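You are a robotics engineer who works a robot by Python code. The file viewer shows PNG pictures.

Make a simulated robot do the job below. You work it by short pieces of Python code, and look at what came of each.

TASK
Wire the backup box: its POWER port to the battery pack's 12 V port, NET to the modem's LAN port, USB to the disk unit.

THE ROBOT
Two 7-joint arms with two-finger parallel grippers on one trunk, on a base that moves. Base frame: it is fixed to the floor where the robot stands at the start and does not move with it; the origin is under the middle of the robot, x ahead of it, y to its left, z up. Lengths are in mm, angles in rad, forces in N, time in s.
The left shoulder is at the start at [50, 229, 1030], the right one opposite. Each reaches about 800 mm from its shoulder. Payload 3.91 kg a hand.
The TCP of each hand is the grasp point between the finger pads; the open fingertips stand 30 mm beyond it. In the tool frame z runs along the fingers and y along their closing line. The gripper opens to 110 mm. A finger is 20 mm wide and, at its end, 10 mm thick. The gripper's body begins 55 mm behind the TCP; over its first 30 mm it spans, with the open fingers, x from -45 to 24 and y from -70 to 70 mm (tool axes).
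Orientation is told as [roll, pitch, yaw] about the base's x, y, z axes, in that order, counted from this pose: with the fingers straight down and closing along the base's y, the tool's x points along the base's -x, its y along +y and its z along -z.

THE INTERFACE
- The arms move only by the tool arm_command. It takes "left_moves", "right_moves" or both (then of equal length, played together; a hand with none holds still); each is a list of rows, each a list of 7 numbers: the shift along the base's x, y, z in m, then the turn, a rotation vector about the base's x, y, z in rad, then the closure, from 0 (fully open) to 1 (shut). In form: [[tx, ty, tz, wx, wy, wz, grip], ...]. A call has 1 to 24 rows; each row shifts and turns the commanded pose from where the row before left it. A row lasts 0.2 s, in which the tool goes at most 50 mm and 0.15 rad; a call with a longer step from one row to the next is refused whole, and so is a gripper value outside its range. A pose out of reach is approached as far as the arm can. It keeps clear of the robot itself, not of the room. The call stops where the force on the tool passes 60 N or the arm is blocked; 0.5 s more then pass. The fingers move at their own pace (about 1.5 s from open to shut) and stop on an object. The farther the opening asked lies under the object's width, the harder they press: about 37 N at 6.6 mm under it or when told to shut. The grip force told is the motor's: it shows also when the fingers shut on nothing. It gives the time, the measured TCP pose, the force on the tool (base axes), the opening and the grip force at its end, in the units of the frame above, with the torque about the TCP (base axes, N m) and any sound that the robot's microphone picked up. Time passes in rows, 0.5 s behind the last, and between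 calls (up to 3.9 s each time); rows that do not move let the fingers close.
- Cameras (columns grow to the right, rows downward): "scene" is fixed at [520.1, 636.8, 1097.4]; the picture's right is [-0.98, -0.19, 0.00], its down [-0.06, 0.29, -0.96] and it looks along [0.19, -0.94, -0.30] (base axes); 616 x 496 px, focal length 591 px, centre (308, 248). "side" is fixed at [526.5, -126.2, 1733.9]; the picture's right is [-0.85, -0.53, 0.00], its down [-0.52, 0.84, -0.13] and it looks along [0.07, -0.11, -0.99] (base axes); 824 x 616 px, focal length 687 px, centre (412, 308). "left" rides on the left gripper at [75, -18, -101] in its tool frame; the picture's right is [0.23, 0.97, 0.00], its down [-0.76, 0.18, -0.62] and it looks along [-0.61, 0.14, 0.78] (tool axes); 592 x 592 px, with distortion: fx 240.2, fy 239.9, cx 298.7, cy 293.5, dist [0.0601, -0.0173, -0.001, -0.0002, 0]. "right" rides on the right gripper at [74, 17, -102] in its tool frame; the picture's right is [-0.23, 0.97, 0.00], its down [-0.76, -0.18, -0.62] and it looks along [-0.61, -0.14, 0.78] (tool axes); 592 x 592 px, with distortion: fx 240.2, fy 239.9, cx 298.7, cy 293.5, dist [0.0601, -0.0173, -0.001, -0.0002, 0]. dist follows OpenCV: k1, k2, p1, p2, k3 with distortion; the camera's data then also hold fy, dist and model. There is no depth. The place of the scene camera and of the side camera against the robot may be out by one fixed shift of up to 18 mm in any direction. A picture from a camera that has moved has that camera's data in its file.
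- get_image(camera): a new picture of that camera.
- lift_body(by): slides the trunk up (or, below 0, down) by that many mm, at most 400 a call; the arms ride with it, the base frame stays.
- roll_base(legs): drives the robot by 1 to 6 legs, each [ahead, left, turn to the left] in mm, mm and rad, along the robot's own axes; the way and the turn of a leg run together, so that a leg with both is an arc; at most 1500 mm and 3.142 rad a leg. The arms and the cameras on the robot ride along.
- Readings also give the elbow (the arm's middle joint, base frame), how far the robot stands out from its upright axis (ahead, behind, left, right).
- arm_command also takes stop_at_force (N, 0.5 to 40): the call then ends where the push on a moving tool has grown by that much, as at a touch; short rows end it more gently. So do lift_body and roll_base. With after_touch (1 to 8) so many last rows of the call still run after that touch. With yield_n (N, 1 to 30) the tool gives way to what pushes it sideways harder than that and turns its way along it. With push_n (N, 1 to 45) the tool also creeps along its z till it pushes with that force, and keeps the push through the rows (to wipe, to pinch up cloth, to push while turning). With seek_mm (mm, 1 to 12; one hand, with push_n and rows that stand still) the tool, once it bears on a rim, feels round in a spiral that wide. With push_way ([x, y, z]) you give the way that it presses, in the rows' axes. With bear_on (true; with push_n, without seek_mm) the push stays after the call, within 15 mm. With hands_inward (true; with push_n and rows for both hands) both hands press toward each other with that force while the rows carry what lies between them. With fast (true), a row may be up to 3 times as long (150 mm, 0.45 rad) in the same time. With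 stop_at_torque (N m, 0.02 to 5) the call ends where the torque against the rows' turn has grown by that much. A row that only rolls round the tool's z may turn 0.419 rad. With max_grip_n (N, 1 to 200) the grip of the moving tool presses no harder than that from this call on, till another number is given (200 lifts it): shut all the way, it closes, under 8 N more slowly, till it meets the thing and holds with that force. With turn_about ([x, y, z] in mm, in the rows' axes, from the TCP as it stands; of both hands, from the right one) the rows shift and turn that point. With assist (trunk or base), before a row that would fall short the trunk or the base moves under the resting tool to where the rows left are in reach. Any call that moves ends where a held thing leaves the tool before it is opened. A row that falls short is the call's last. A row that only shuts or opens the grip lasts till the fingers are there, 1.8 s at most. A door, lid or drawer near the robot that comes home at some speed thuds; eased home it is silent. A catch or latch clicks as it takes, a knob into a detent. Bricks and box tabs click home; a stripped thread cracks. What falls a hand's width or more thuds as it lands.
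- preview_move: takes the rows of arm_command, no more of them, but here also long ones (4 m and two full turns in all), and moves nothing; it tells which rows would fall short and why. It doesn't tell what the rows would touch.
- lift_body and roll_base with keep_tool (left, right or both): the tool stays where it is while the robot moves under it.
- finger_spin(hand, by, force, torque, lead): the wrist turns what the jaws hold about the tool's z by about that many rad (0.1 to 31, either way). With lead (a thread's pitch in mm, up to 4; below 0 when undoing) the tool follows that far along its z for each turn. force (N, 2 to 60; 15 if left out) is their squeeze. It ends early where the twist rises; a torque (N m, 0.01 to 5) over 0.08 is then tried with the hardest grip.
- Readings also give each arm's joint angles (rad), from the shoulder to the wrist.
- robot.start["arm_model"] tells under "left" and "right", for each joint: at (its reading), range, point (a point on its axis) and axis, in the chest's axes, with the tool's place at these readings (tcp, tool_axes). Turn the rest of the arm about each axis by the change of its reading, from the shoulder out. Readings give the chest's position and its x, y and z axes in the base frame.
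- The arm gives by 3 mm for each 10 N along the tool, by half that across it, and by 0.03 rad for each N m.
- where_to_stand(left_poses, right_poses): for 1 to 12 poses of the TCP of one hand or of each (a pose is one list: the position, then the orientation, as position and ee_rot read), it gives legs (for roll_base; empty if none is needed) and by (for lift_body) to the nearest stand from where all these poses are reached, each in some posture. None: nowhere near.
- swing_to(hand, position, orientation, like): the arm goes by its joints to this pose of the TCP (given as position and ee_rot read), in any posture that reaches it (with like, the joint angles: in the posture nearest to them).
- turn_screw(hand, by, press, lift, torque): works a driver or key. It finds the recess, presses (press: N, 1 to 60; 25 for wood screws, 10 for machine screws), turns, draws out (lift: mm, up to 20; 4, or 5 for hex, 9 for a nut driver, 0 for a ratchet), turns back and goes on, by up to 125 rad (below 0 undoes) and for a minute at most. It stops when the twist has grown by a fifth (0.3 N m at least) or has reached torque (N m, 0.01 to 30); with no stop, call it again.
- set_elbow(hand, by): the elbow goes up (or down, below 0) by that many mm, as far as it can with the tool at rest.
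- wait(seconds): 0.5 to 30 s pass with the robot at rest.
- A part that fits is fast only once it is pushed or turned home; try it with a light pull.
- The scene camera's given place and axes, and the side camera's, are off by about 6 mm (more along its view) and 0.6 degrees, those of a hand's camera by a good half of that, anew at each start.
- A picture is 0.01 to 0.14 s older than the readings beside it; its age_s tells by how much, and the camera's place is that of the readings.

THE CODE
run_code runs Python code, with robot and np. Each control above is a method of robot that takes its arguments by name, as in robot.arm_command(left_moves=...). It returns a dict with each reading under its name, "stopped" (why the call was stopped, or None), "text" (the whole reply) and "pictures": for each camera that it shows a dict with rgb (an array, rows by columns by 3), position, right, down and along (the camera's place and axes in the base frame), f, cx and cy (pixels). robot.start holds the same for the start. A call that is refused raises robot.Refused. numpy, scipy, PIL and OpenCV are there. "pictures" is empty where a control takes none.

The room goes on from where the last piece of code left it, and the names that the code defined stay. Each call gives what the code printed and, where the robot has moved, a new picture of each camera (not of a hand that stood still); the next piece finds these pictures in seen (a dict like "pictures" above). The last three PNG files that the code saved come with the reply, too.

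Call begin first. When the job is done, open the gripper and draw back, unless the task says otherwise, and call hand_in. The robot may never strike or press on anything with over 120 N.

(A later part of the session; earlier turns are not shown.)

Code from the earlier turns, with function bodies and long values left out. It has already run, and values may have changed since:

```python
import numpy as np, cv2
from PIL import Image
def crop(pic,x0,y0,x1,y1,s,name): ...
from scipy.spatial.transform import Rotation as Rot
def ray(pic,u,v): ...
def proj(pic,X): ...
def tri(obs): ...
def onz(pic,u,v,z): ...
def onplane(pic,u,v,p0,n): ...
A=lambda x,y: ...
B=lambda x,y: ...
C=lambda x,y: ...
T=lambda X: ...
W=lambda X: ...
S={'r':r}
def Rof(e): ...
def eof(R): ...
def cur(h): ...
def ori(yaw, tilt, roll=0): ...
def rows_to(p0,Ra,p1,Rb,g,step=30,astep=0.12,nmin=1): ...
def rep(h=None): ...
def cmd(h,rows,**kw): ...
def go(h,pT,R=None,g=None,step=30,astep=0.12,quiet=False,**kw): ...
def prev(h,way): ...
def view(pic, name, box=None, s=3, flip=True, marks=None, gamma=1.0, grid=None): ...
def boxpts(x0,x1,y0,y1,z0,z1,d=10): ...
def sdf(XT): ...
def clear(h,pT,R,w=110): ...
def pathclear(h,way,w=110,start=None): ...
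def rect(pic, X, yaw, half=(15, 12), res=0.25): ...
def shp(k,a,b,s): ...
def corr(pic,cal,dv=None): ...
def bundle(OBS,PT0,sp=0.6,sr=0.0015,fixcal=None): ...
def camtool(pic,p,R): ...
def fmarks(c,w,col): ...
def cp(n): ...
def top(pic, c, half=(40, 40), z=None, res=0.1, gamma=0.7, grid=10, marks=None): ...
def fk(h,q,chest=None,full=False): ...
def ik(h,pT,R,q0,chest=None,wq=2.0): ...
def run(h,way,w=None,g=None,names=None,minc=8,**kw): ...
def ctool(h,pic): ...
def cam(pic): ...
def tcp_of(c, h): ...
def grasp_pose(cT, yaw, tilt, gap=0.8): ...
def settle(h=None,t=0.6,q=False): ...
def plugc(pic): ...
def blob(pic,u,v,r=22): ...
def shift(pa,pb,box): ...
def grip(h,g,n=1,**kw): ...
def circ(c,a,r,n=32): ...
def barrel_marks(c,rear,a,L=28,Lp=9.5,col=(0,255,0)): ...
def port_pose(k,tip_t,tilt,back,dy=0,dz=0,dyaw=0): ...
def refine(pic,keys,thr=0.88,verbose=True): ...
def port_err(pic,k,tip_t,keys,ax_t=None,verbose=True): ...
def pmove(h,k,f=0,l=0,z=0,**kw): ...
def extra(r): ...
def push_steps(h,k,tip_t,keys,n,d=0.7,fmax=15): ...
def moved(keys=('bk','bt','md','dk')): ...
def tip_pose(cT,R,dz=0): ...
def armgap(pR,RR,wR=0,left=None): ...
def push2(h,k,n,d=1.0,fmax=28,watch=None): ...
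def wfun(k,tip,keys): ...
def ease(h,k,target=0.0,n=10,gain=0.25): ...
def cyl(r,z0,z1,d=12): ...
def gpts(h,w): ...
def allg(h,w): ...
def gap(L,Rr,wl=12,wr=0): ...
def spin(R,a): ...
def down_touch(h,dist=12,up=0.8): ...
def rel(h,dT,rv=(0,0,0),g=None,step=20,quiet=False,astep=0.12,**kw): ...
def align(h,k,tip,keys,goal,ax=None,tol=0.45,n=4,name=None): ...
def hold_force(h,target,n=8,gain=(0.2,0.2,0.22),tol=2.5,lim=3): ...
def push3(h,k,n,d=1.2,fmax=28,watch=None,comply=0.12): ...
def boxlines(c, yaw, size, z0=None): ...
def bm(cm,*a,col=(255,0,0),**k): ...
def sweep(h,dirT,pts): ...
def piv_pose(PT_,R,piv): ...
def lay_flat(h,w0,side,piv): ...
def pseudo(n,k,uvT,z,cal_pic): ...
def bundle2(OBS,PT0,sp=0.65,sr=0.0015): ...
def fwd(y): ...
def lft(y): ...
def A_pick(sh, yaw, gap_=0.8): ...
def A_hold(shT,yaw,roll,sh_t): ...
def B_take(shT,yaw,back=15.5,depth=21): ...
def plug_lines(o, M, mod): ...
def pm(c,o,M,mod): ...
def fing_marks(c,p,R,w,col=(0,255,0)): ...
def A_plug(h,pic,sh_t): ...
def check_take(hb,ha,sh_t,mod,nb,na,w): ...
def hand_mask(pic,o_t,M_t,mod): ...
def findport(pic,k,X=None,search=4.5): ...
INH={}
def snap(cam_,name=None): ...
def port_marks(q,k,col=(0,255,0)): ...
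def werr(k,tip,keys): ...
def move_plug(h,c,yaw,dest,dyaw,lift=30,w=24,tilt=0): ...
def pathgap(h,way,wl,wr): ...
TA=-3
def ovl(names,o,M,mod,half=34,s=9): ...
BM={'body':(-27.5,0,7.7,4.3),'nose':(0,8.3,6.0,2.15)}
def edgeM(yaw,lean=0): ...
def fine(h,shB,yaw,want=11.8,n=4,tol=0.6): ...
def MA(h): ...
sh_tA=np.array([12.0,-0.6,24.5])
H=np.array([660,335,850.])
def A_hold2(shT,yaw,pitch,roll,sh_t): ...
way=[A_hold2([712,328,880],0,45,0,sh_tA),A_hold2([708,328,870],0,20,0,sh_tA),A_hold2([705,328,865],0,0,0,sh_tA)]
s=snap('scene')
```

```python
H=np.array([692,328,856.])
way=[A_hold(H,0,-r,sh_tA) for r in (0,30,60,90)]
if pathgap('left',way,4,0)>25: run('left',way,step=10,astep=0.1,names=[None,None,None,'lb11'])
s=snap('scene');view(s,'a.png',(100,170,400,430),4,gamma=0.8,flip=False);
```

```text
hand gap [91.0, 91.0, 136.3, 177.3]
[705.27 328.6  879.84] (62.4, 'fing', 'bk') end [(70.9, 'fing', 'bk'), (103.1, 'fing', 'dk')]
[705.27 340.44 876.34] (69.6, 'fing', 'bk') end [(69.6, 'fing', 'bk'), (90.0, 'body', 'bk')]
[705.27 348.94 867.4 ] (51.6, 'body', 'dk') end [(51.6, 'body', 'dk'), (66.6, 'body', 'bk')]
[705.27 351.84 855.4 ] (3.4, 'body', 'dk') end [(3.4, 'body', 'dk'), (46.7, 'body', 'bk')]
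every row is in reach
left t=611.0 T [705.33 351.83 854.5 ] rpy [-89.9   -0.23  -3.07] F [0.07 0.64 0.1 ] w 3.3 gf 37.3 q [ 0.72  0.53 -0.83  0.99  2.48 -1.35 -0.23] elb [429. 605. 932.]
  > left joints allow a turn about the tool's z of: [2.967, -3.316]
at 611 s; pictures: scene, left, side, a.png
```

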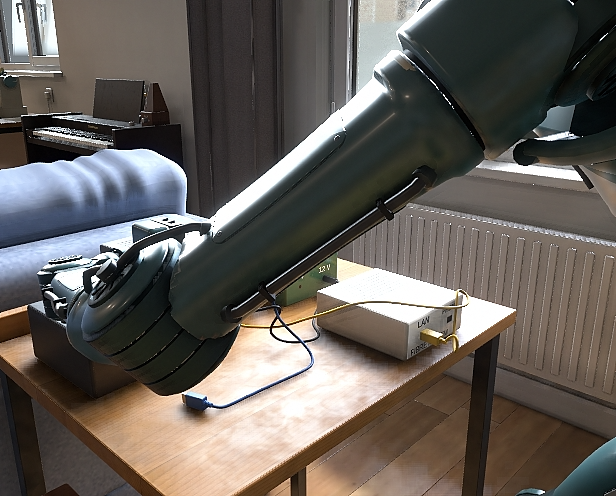

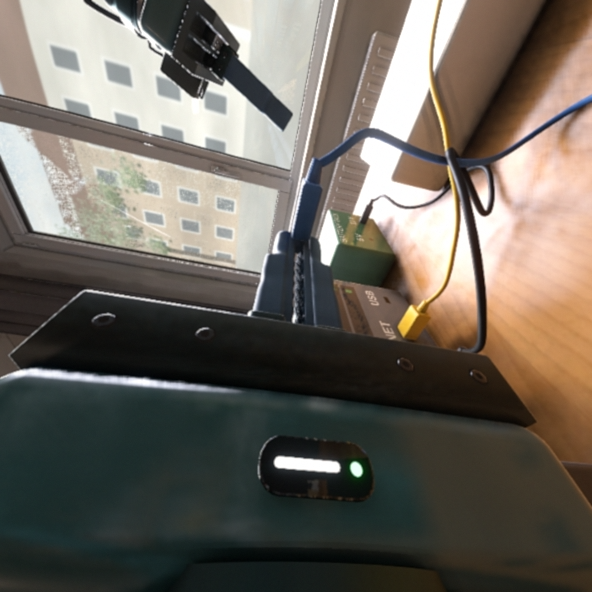

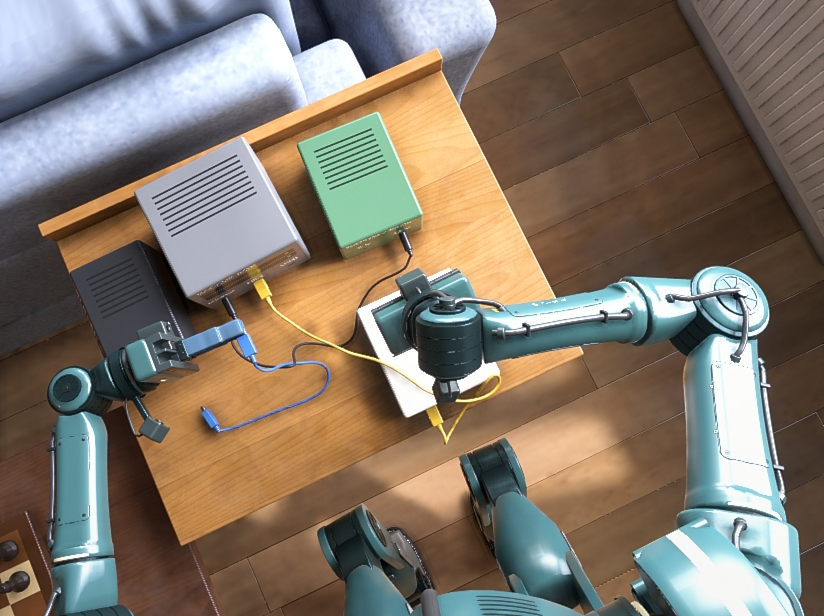

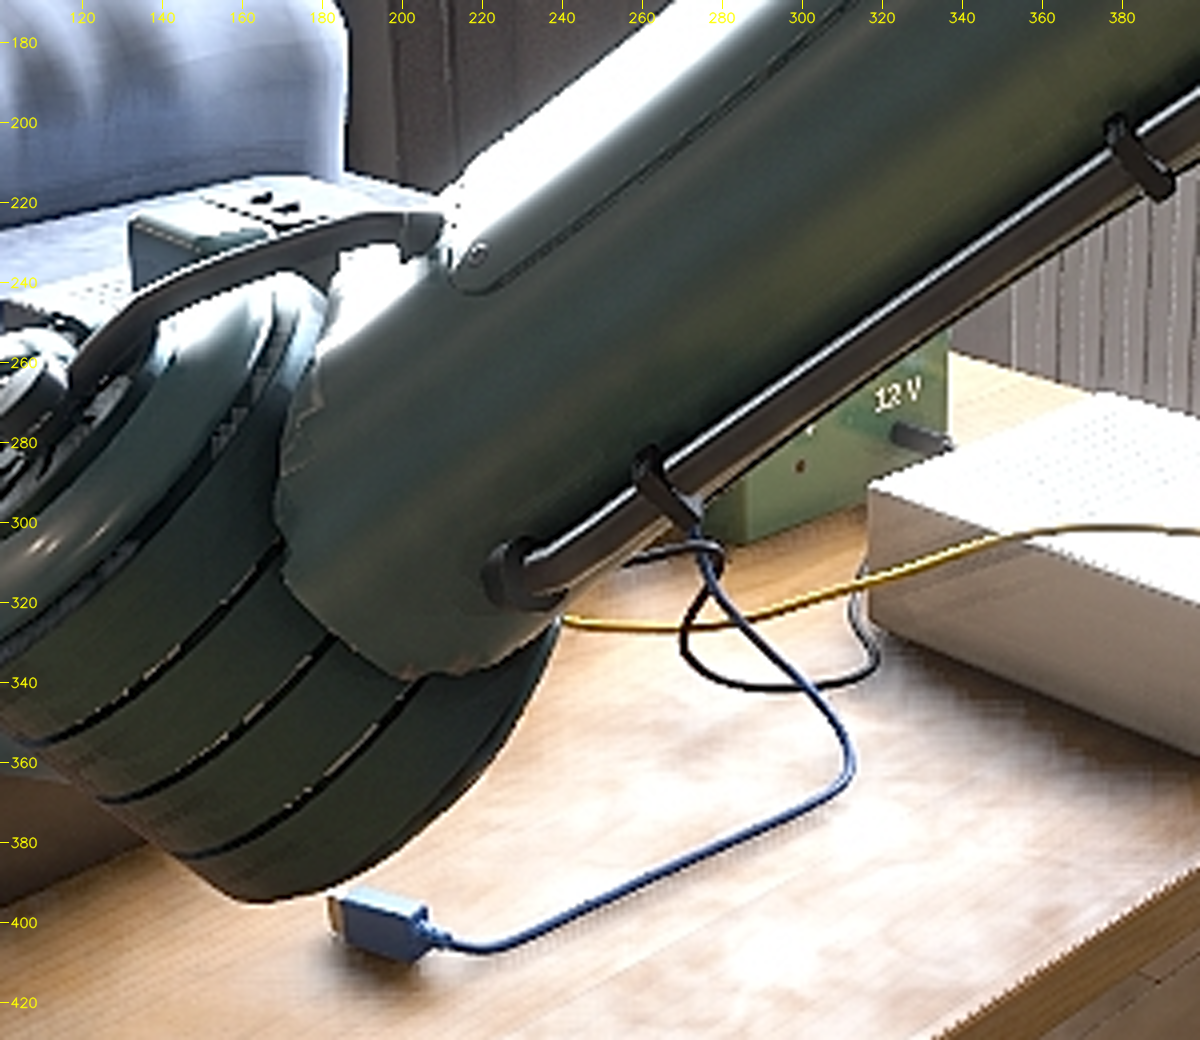

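```python
_run=run
def run(h,way,w=None,g=None,names=None,minc=6,**kw):
    ww=w if w is not None else S['r'][h+'_grip_width']
    p0,Ra=cur(h);p0=T(p0);c0=min(c[0] for c in clear(h,p0,Ra,ww) if c[2]!='table') if any(c[2]!='table' for c in clear(h,p0,Ra,ww)) else 99
    worst=99
    for pT,R in way:
        rv=Rot.from_matrix(R@Ra.T).as_rotvec()
        for t in np.linspace(0,1,9)[1:]:
            X=p0+(np.array(pT)-p0)*t+T(allg(h,ww)@(Rot.from_rotvec(rv*t).as_matrix()@Ra).T)
            worst=min(worst,min(float(d.min()) for k,d in sdf(X).items() if k!='table'))
        p0,Ra=np.array(pT,float),R
    if worst<min(minc,c0-0.5): print('NOT RUN: device clearance',worst);pathclear(h,way,ww);return False
    return _run(h,way,w,g,names,**kw)
H=np.array([680,325,868.])
run('left',[A_hold(H,0,-90,sh_tA)],step=8)
TB=25;t=np.radians(TB);fB=np.array([-np.cos(t),0,np.sin(t)]);MB=np.stack([fB,[0,1.,0],np.cross(fB,[0,1.,0])],1)
settle('left');pa=snap('left','lb12');o,M=A_plug('left',pa,sh_tA);print(T(o),T(M[:,0]),T(M[:,1]))
Bp,BR=B_take(T(o),0,back=16.5,depth=21)
way=[(Bp+[-25,-100,70],BR),(Bp+[-22,-35,70],BR),(Bp+[-15,0,33],BR),(Bp+[-4,0,8],BR),(Bp,BR)]
g=pathgap('right',way,4,30);prev('right',way)
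if g>5: run('right',way[:3],w=30,g=1-30/110)
def check_take(hb,ha,sh_t,mod,nb,na,w):
    pb=snap(hb,nb);pa=snap(ha,na);o,M=A_plug(ha,pa,sh_t);pB,RB=tcp_of(cam(pb),hb)
    print('shoulder in B',RB.T@(o-pB),'fwd',(RB.T@M[:,0]).round(3),'wide',(RB.T@M[:,1]).round(3))
    a=view(pb,None,(250,190,350,310),7,gamma=0.6,marks=pm(cam(pb),o,M,mod))
    b=view(pa,None,(240,150,360,270),7,gamma=0.5,marks=pm(cam(pa),o,M,mod)+fing_marks(cam(pa),pB,RB,w))
    Image.fromarray(np.hstack([a,b])).save('a.png');return RB.T@(o-pB),RB.T@M
settle(q=True);ob,Mb=check_take('right','left',sh_tA,BM,'rb13','lb13',30)
```

```text
[693.27 348.84 867.4 ] (2.7, 'body', 'dk') end [(15.5, 'body', 'dk'), (54.0, 'body', 'bk')]
every row is in reach
left t=612.0 T [692.72 348.43 869.6 ] rpy [-89.84  -0.29  -3.01] F [-0.71 -0.56 -0.3 ] w 3.3 gf 36.9 q [ 0.69  0.58 -0.82  1.13  2.48 -1.29 -0.17] elb [419. 619. 931.]
  > left joints allow a turn about the tool's z of: [2.967, -3.316]
left t=612.6 T [692.52 348.19 869.5 ] rpy [-90.01   0.11  -2.95] F [-0.37  0.59 -0.6 ] w 3.3 gf 36.9 q [ 0.68  0.57 -0.82  1.13  2.48 -1.29 -0.17] elb [419. 619. 933.]
[678.95 324.47 870.23] [ 1.    0.01 -0.  ] [ 0.01 -1.    0.  ]
hand gap [93.5, 61.5, 23.4, 9.7, 5.4]
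every row is in reach
[628.57 224.47 959.26] (104.2, 'fing', 'md') end [(163.7, 'fing', 'md'), (173.4, 'fing', 'bk')]
[631.57 289.47 959.26] (163.7, 'fing', 'md') end [(168.9, 'fing', 'bk'), (182.0, 'fing', 'md')]
[638.57 324.47 922.26] (140.2, 'fing', 'bk') end [(140.2, 'fing', 'bk'), (151.3, 'fing', 'dk')]
every row is in reach
right t=616.0 T [638.72 325.77 923.6 ] rpy [  0.46 -24.81  -0.03] F [0.59 0.37 0.9 ] w 30.0 gf 0.0 q [ 1.31 -0.01 -1.42  1.6   0.87 -1.7   1.5 ] elb [ 536.   27. 1056.]
  > right joints allow a turn about the tool's z of: [2.094, -4.712]
shoulder in B [-14.65  -0.74  64.63] fwd [-0.91  0.01  0.42] wide [-0.01 -1.   -0.01]
at 617 s; pictures: scene, right, left, side, a.png
```

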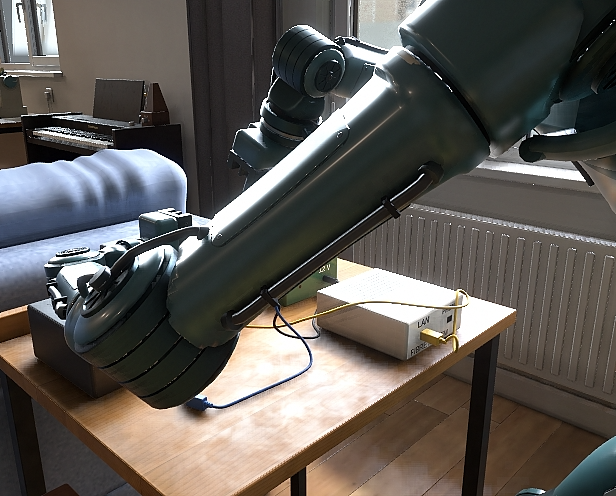

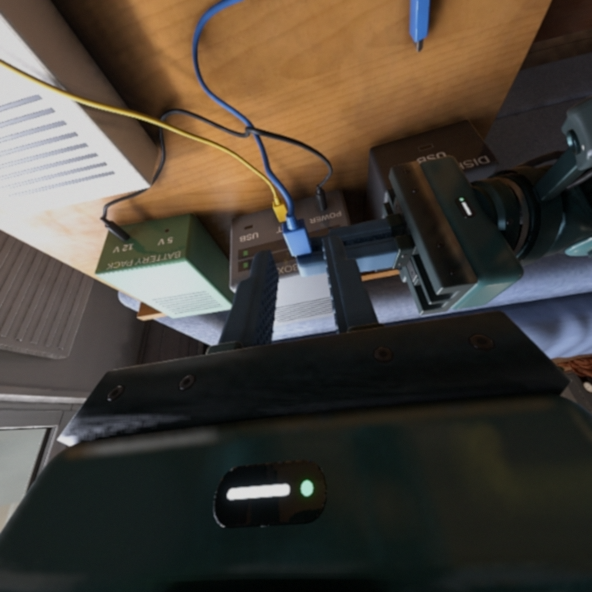

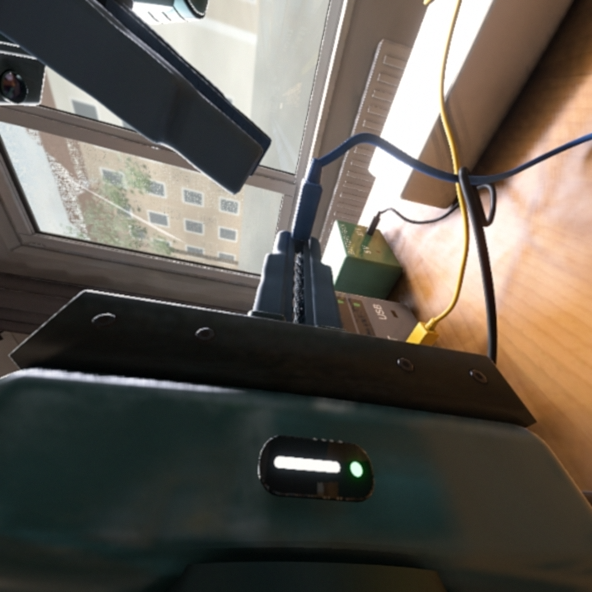

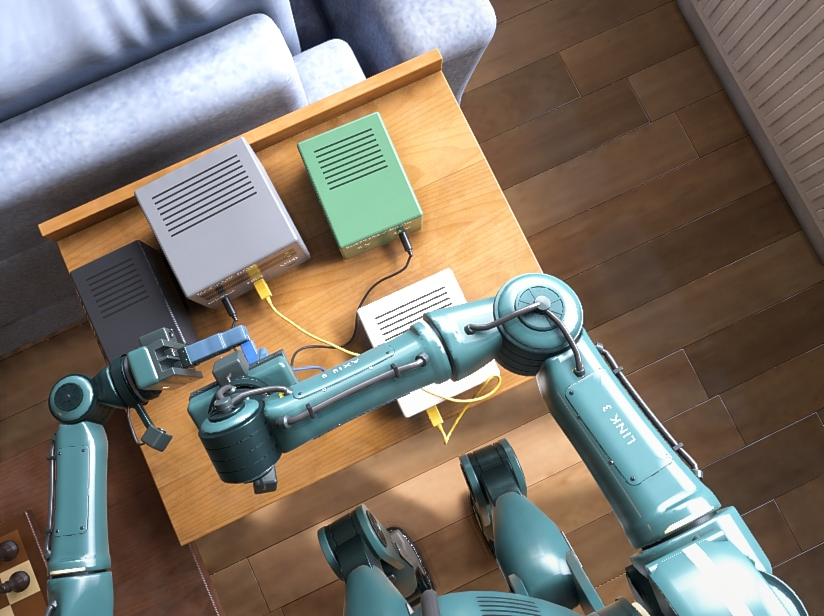

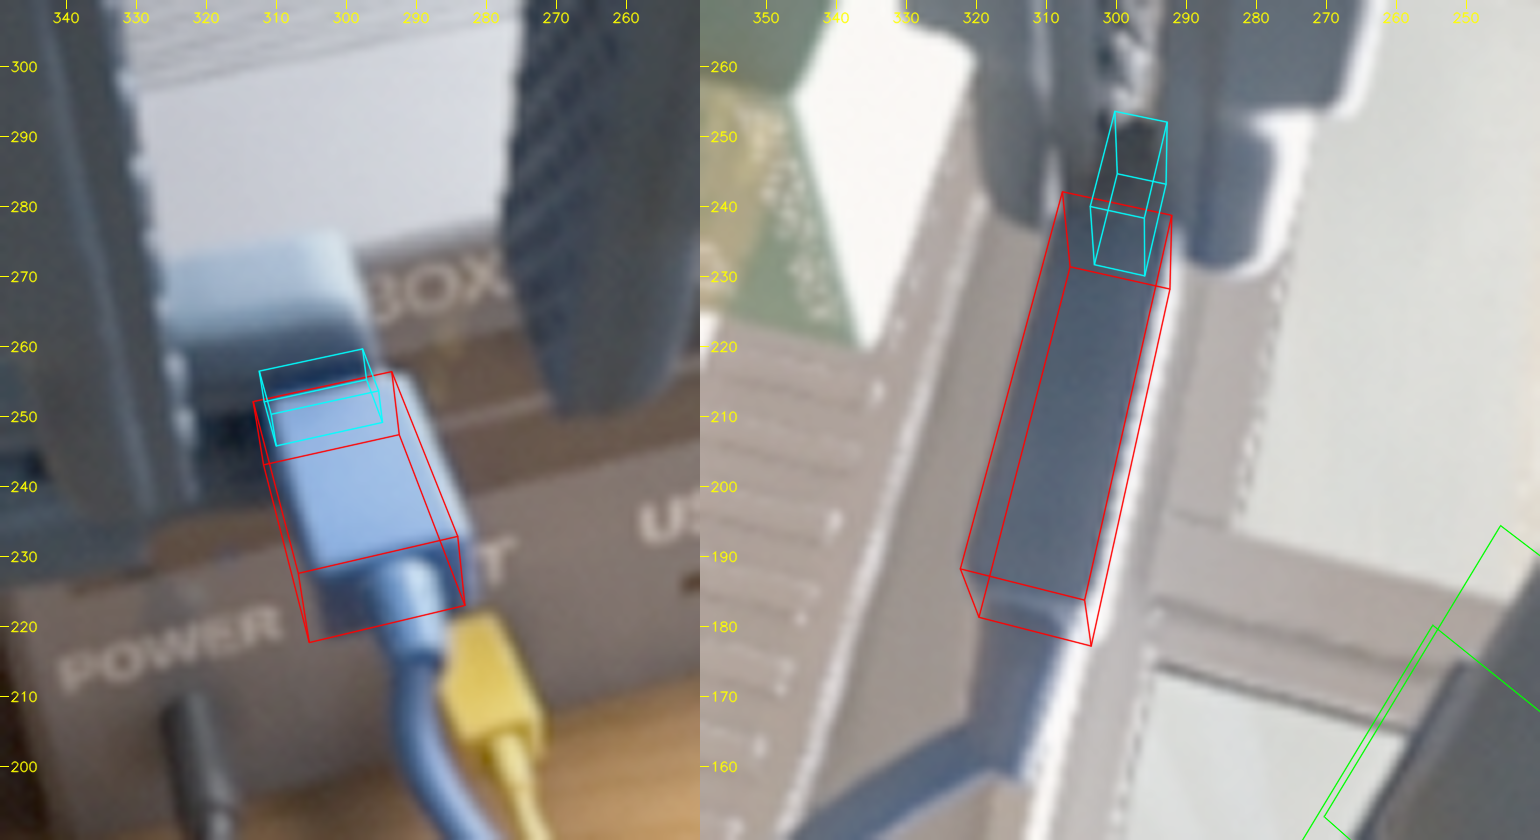

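```python
d=np.array([0,-1.5,0])
run('right',[(Bp+[-5,0,8]+d,BR),(Bp+[-0.7,0,0]+d,BR)],w=30,step=8)
settle(q=True);rep('left');ob,Mb=check_take('right','left',sh_tA,BM,'rb14','lb14',30)
```

```text
[648.57 322.97 897.26] (119.9, 'fing', 'bk') end [(119.9, 'fing', 'bk'), (128.9, 'fing', 'dk')]
[652.87 322.97 889.26] (113.0, 'fing', 'bk') end [(113.0, 'fing', 'bk'), (121.3, 'fing', 'dk')]
every row is in reach
right t=618.8 T [653.04 321.16 888.2 ] rpy [  0.17 -24.81  -0.49] F [-0.93 -0.58  0.4 ] w 30.0 gf 0.1 q [ 1.25  0.   -1.46  1.53  0.82 -1.63  1.47] elb [ 531.   29. 1039.]
  > right joints allow a turn about the tool's z of: [2.269, -4.712]
left t=619.4 T [692.75 348.57 869.9 ] rpy [-90.01   0.06  -3.01] F [-0.66  0.3   0.4 ] w 3.3 gf 37.5 q [ 0.68  0.57 -0.82  1.12  2.48 -1.3  -0.18] elb [421. 618. 934.]
shoulder in B [-16.85   3.62  26.65] fwd [-0.91  0.01  0.42] wide [-0.01 -1.    0.  ]
at 619 s; pictures: scene, right, side, a.png
```

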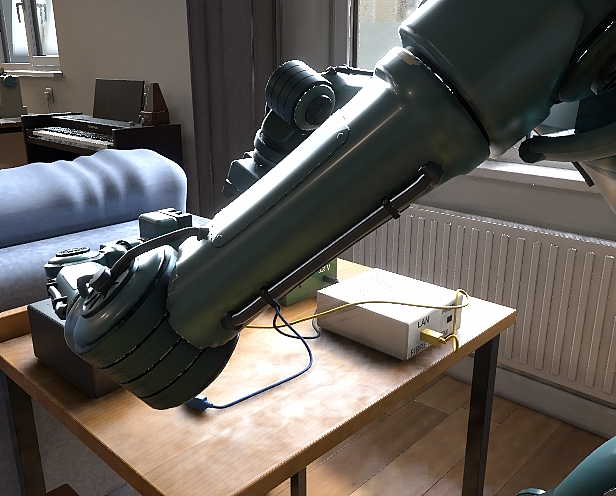

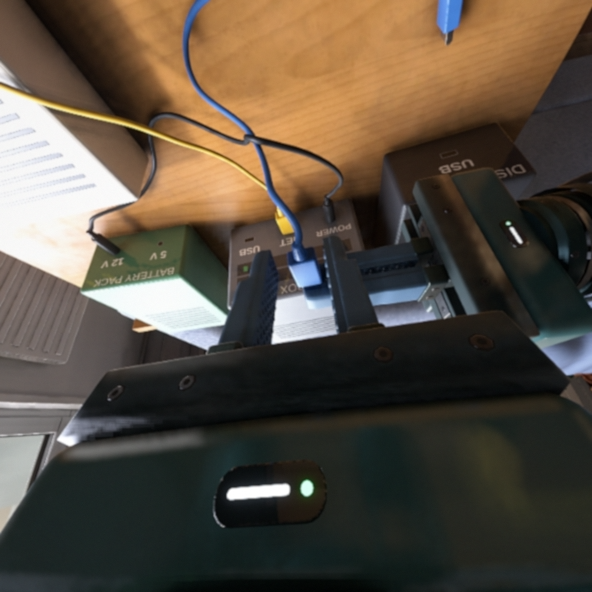

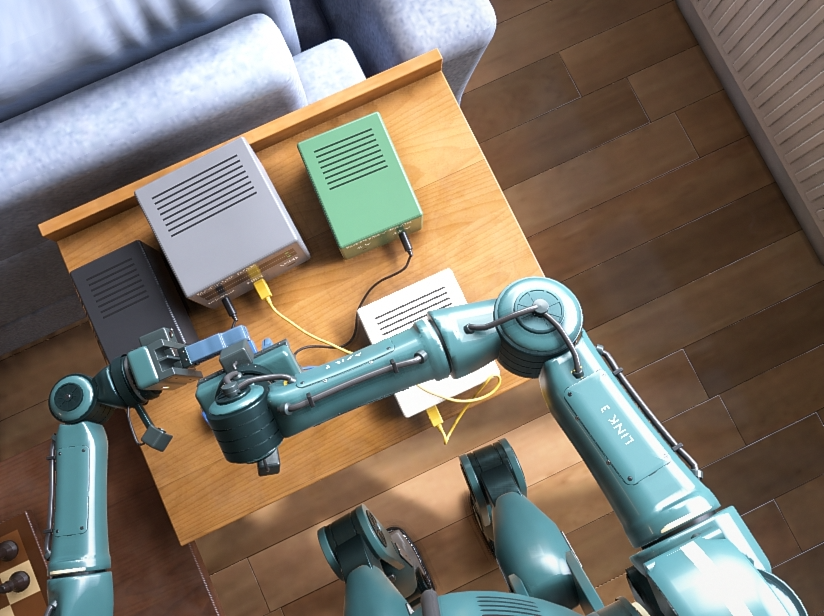

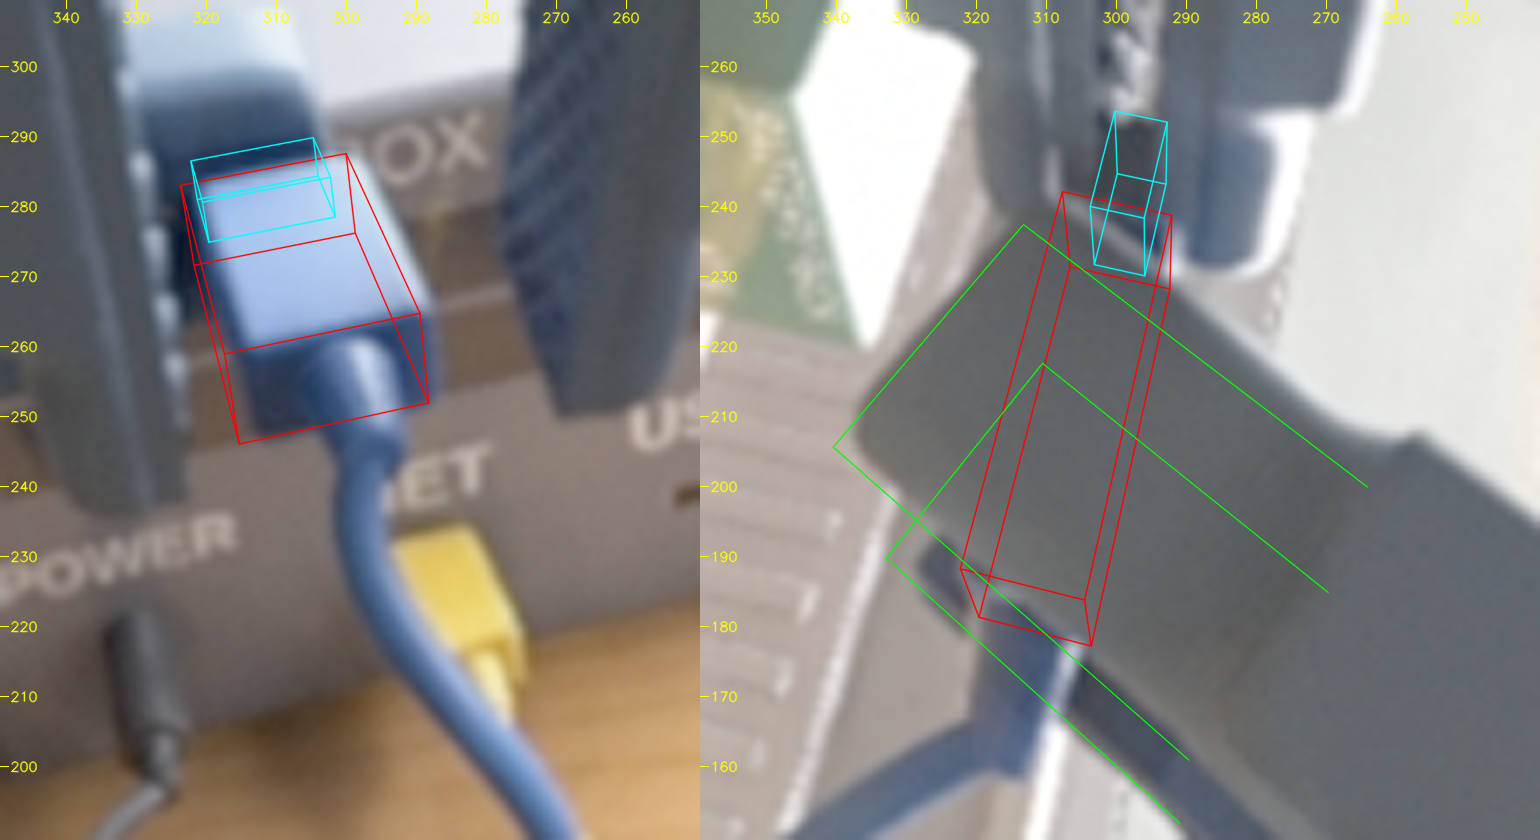

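```python
rel('right',[-0.3,2.2,0],quiet=True)
settle(q=True);rep();ob,Mb=check_take('right','left',sh_tA,BM,'rb15','lb15',30)
```

```text
left t=620.5 T [692.78 348.71 869.8 ] rpy [-90.01   0.06  -3.01] F [0.15 0.33 0.  ] w 3.3 gf 36.4 q [ 0.68  0.57 -0.82  1.12  2.48 -1.3  -0.18] elb [421. 618. 934.]
right t=620.5 T [654.09 322.88 889.4 ] rpy [ -0.   -24.69  -0.2 ] F [-0.01  0.58 -0.4 ] w 30.0 gf 0.1 q [ 1.27 -0.01 -1.47  1.53  0.83 -1.62  1.48] elb [ 536.   27. 1041.]
shoulder in B [-15.19   1.55  27.27] fwd [-0.91  0.01  0.42] wide [-0.01 -1.    0.  ]
at 621 s; pictures: scene, side, a.png
```

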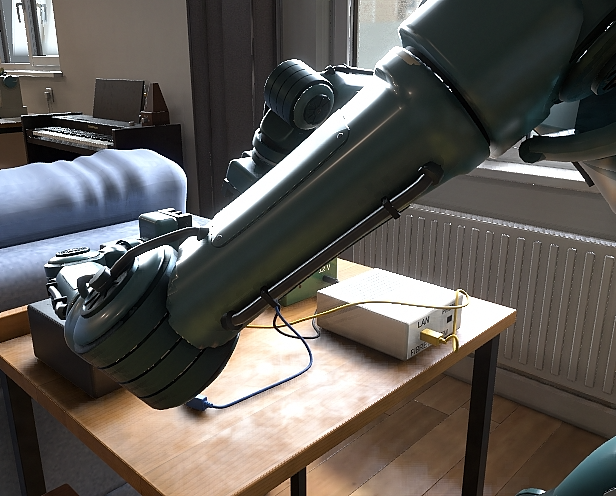

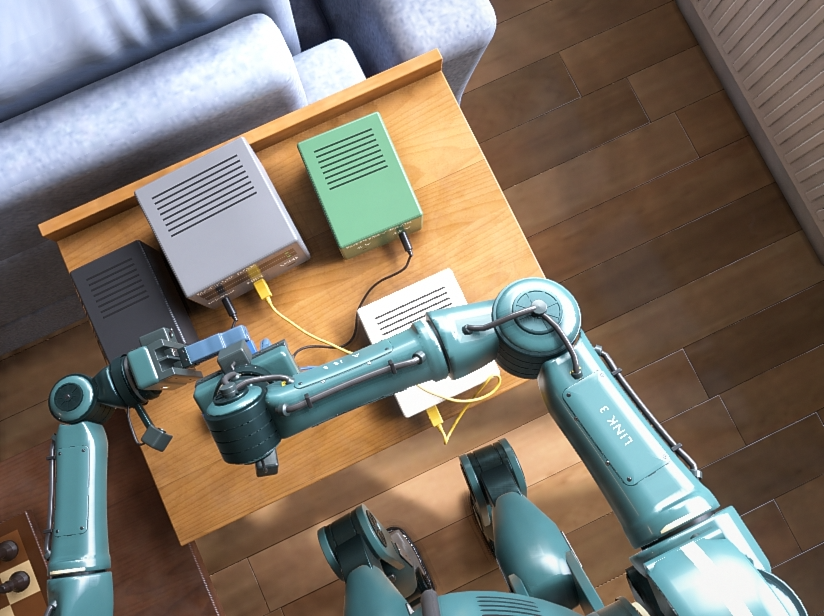

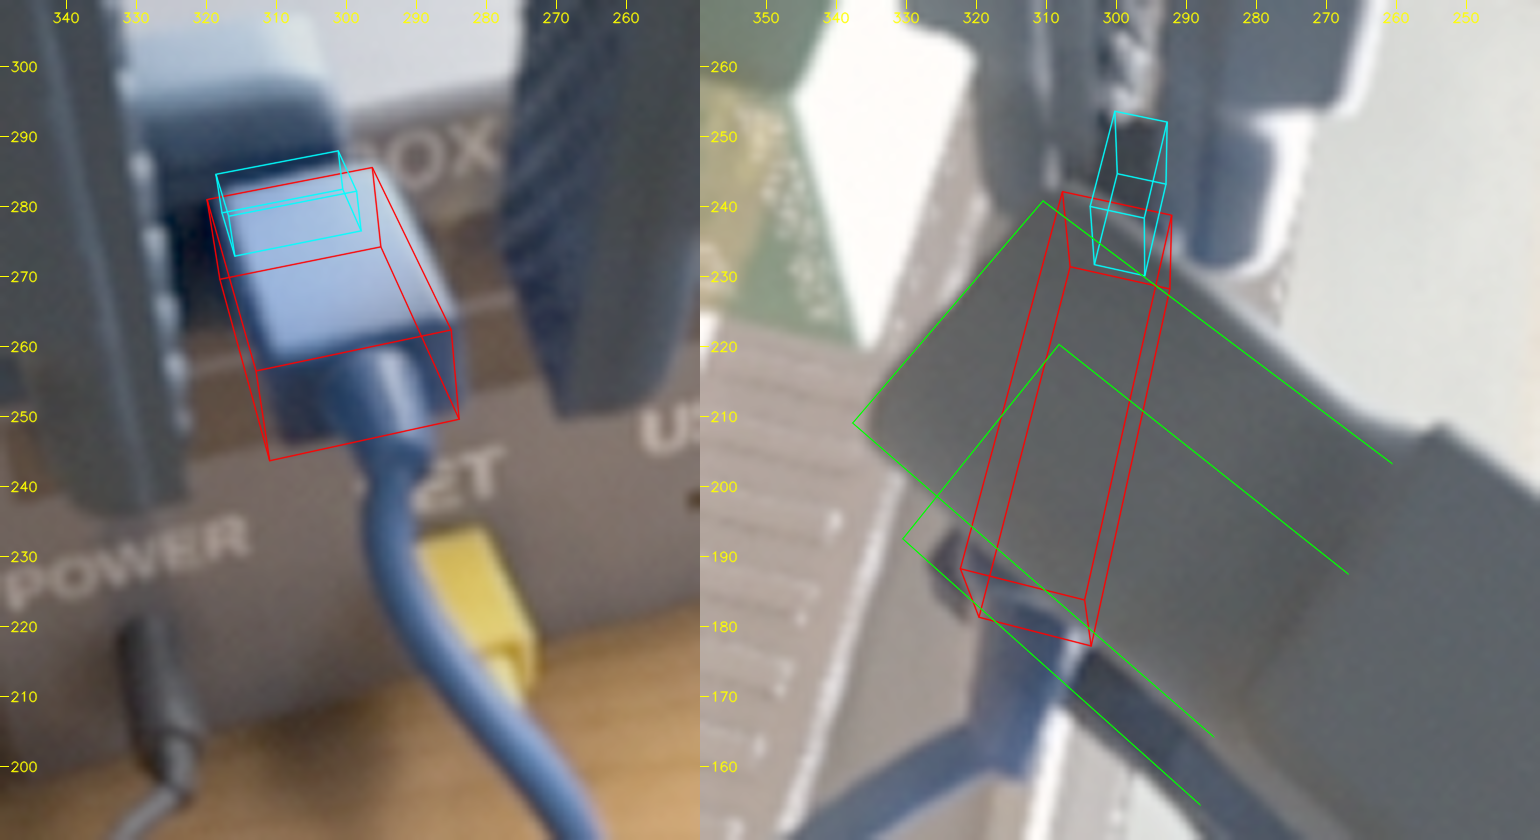

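```python
grip('right',1-21/110);grip('right',1.0,max_grip_n=35)
settle();ob,Mb=check_take('right','left',sh_tA,BM,'rb16','lb16',15)
if 13.5<S['r']['right_grip_width']<17:
    grip('left',1-18/110)
    rel('left',[10,8,0],step=8);rel('left',[18,40,0])
    settle(q=True);pb=snap('right','rb17');pa=snap('left','lb17')
    pB,RB=tcp_of(cam(pb),'right');ob=ob*[1,0,1]+[-0.3,0.2,-0.3];o=pB+RB@ob;M=RB@MB
    a=view(pb,None,(250,200,350,320),7,gamma=0.6,marks=pm(cam(pb),o,M,BM))
    uv=proj(cam(pa),o);b=view(pa,None,(uv[0]-40,uv[1]-40,uv[0]+40,uv[1]+40),10,gamma=0.6,marks=pm(cam(pa),o,M,BM))
    b=cv2.copyMakeBorder(b,0,a.shape[0]-b.shape[0],0,0,0)
    Image.fromarray(np.hstack([a,b])).save('b.png');print(ob)
```

```text
right t=621.1 T [654.09 322.88 889.4 ] rpy [ -0.   -24.69  -0.2 ] F [ 0.1   0.41 -0.1 ] w 20.9 gf 0.1 q [ 1.27 -0.01 -1.47  1.53  0.83 -1.62  1.48] elb [ 536.   27. 1041.]
  > right joints allow a turn about the tool's z of: [2.269, -4.712]
right t=621.7 T [654.1  323.24 889.4 ] rpy [  0.11 -24.75  -0.03] F [ 0.5   1.84 -0.7 ] w 14.5 gf 36.7 q [ 1.27 -0.01 -1.47  1.53  0.83 -1.62  1.48] elb [ 536.   27. 1041.]
  > right joints allow a turn about the tool's z of: [2.269, -4.712]
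left t=622.3 T [692.66 348.15 869.8 ] rpy [-90.13   0.11  -2.84] F [ 1.24 -2.17  0.4 ] w 3.3 gf 36.9 q [ 0.68  0.57 -0.82  1.12  2.48 -1.3  -0.18] elb [419. 618. 931.]
right t=622.3 T [654.02 323.18 889.4 ] rpy [  0.11 -24.75  -0.03] F [ 0.72  0.92 -0.3 ] w 14.5 gf 37.1 q [ 1.27 -0.01 -1.47  1.53  0.83 -1.62  1.48] elb [ 536.   27. 1041.]
shoulder in B [-15.19   0.58  27.16] fwd [-0.91  0.01  0.42] wide [-0.01 -1.    0.  ]
left t=622.9 T [692.46 348.85 869.8 ] rpy [-90.13   0.11  -2.84] F [-0.17 -0.11 -0.1 ] w 18.6 gf 0.0 q [ 0.68  0.57 -0.82  1.12  2.48 -1.3  -0.18] elb [423. 619. 932.]
  > left joints allow a turn about the tool's z of: [2.967, -3.316]
left t=623.6 T [703.45 355.61 869.5 ] rpy [-90.24   0.11  -3.01] F [ 0.79 -0.33  1.1 ] w 18.6 gf 0.0 q [ 0.71  0.55 -0.81  1.04  2.48 -1.35 -0.19] elb [430. 612. 938.]
  > left joints allow a turn about the tool's z of: [2.967, -3.316]
left t=624.6 T [720.03 397.57 868.7 ] rpy [-90.24   0.11  -2.89] F [ 0.19 -0.12 -0.2 ] w 18.6 gf 0.1 q [ 0.77  0.53 -0.76  0.86  2.45 -1.5  -0.21] elb [439. 609. 944.]
  > left joints allow a turn about the tool's z of: [2.793, -3.316]
[-15.49   0.2   26.86]
at 625 s; pictures: scene, right, left, side, a.png, b.png
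```

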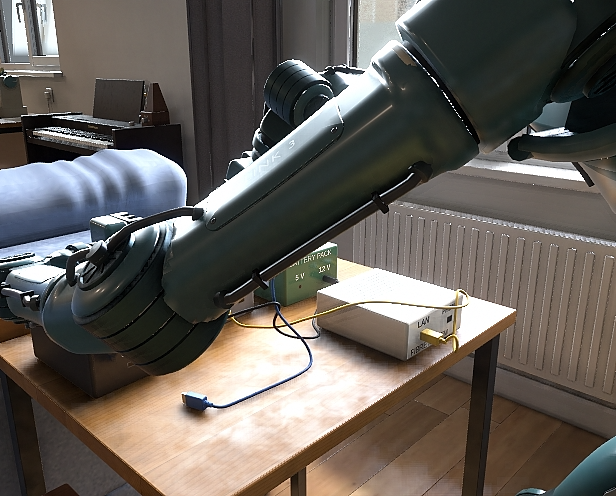

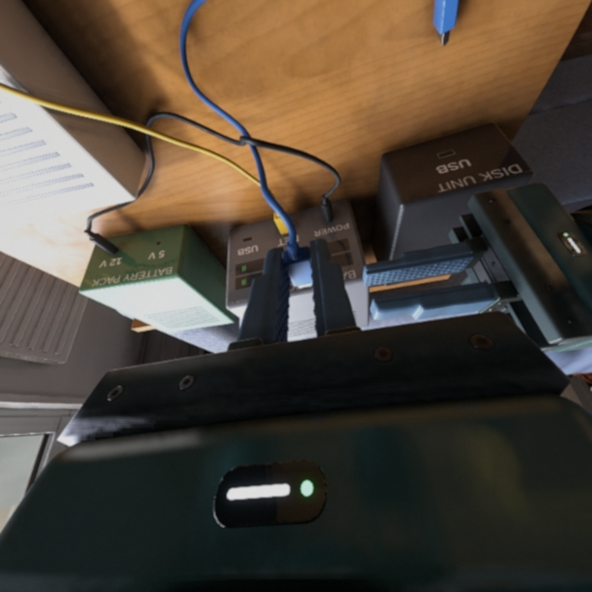

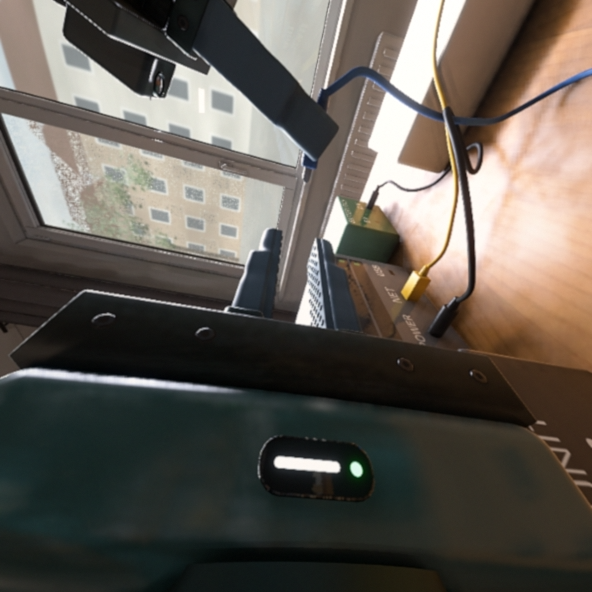

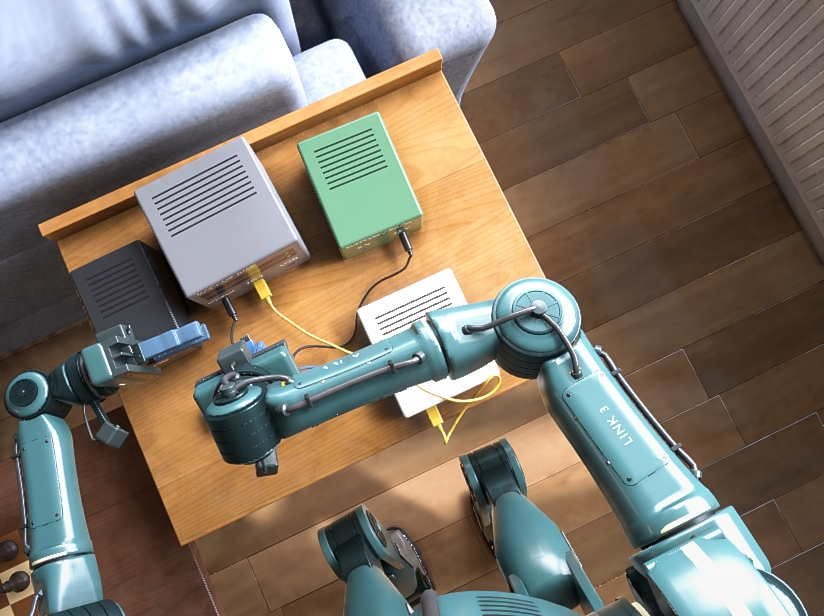

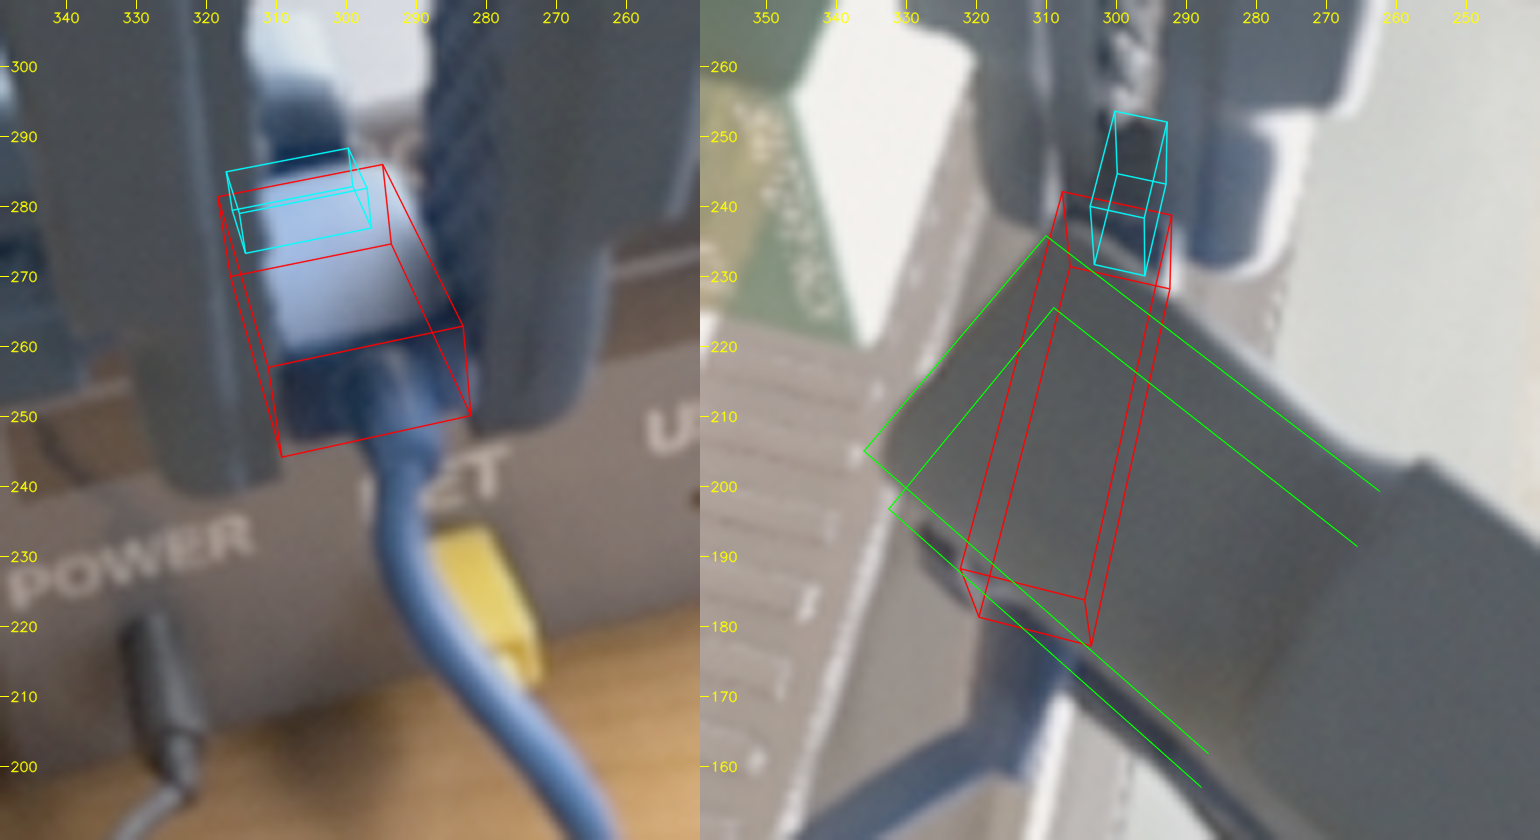

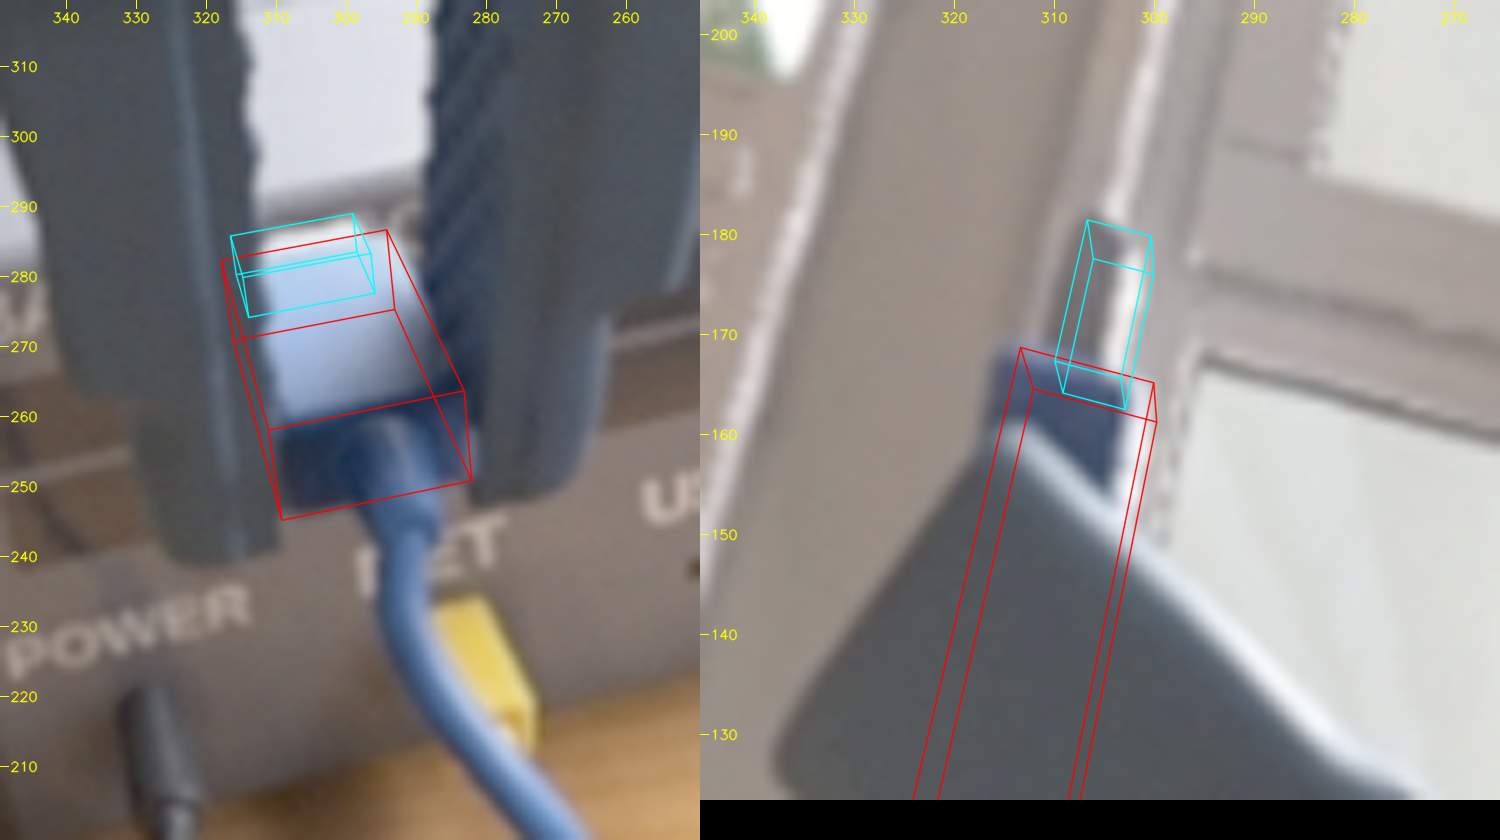

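```python
ob=np.array([-15.5,0.1,26.9]);tipB=ob+fB*8.3;INH['right']=(ob,MB,BM)
RhL=ori(-80,35);pHL=tip_pose([835,335,827],RhL,6)
Rp=[port_pose('USB',tipB,TB,b) for b in (30,0,-8.3)]
print([clear('right',*x,15) for x in Rp]);print([gap((pHL,RhL),x,0,15) for x in Rp])
way=[([730,420,915],cur('left')[1]),([770,420,930],RhL)]
if pathgap('left',way,19,15)>25: run('left',way,g=1.0)
pp,Ru=port_pose('USB',tipB,TB,45,0,75)
way=[([685,290,865],Ru),(pp,Ru)]
if pathgap('right',way,0,15)>25: run('right',way,step=12,names=['rb18','rb19'])
s=snap('scene');view(s,'a.png',(140,200,400,430),4,gamma=0.8,flip=False);
```

```text
[[(15.8, 'fing', 'table'), (24.2, 'body', 'md'), (38.5, 'body', 'bt')], [(11.9, 'fing', 'bk'), (15.8, 'fing', 'table'), (18.6, 'body', 'bt')], [(3.6, 'fing', 'bk'), (12.6, 'body', 'bk'), (14.8, 'body', 'bt')]]
[95.9, 77.5, 73.7]
hand gap [42.8, 62.7]
[730 420 915] (16.7, 'body', 'dk') end [(62.9, 'body', 'dk'), (80.5, 'fing', 'bk')]
[770 420 930] (62.9, 'body', 'dk') end [(79.7, 'fing', 'bk'), (99.0, 'body', 'table')]
every row is in reach
left t=629.6 T [771.15 415.6  926.3 ] rpy [  0.06 -34.49 -80.24] F [ 0.23  0.38 -0.6 ] w 0.3 gf 26.5 q [ 1.16  0.66 -1.    1.25  1.65 -1.38 -0.94] elb [ 480.  640. 1039.]
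  > left joints allow a turn about the tool's z of: [1.92, -3.84]
hand gap [60.2, 69.0]
[685 290 865] (77.9, 'fing', 'bk') end [(77.9, 'fing', 'bk'), (115.0, 'fing', 'md')]
[706.96 237.39 822.73] (56.9, 'fing', 'bk') end [(56.9, 'fing', 'bk'), (61.5, 'fing', 'md')]
every row is in reach
right t=632.9 T [706.55 237.98 822.2 ] rpy [ -0.29 -25.1    2.38] F [-0.6   0.21 -0.2 ] w 14.5 gf 36.5 q [ 1.2   0.23 -1.53  1.51  0.79 -1.38  1.3 ] elb [ 522.  -45. 1020.]
  > right joints allow a turn about the tool's z of: [2.443, -4.712]
at 633 s; pictures: scene, right, left, side, a.png
```

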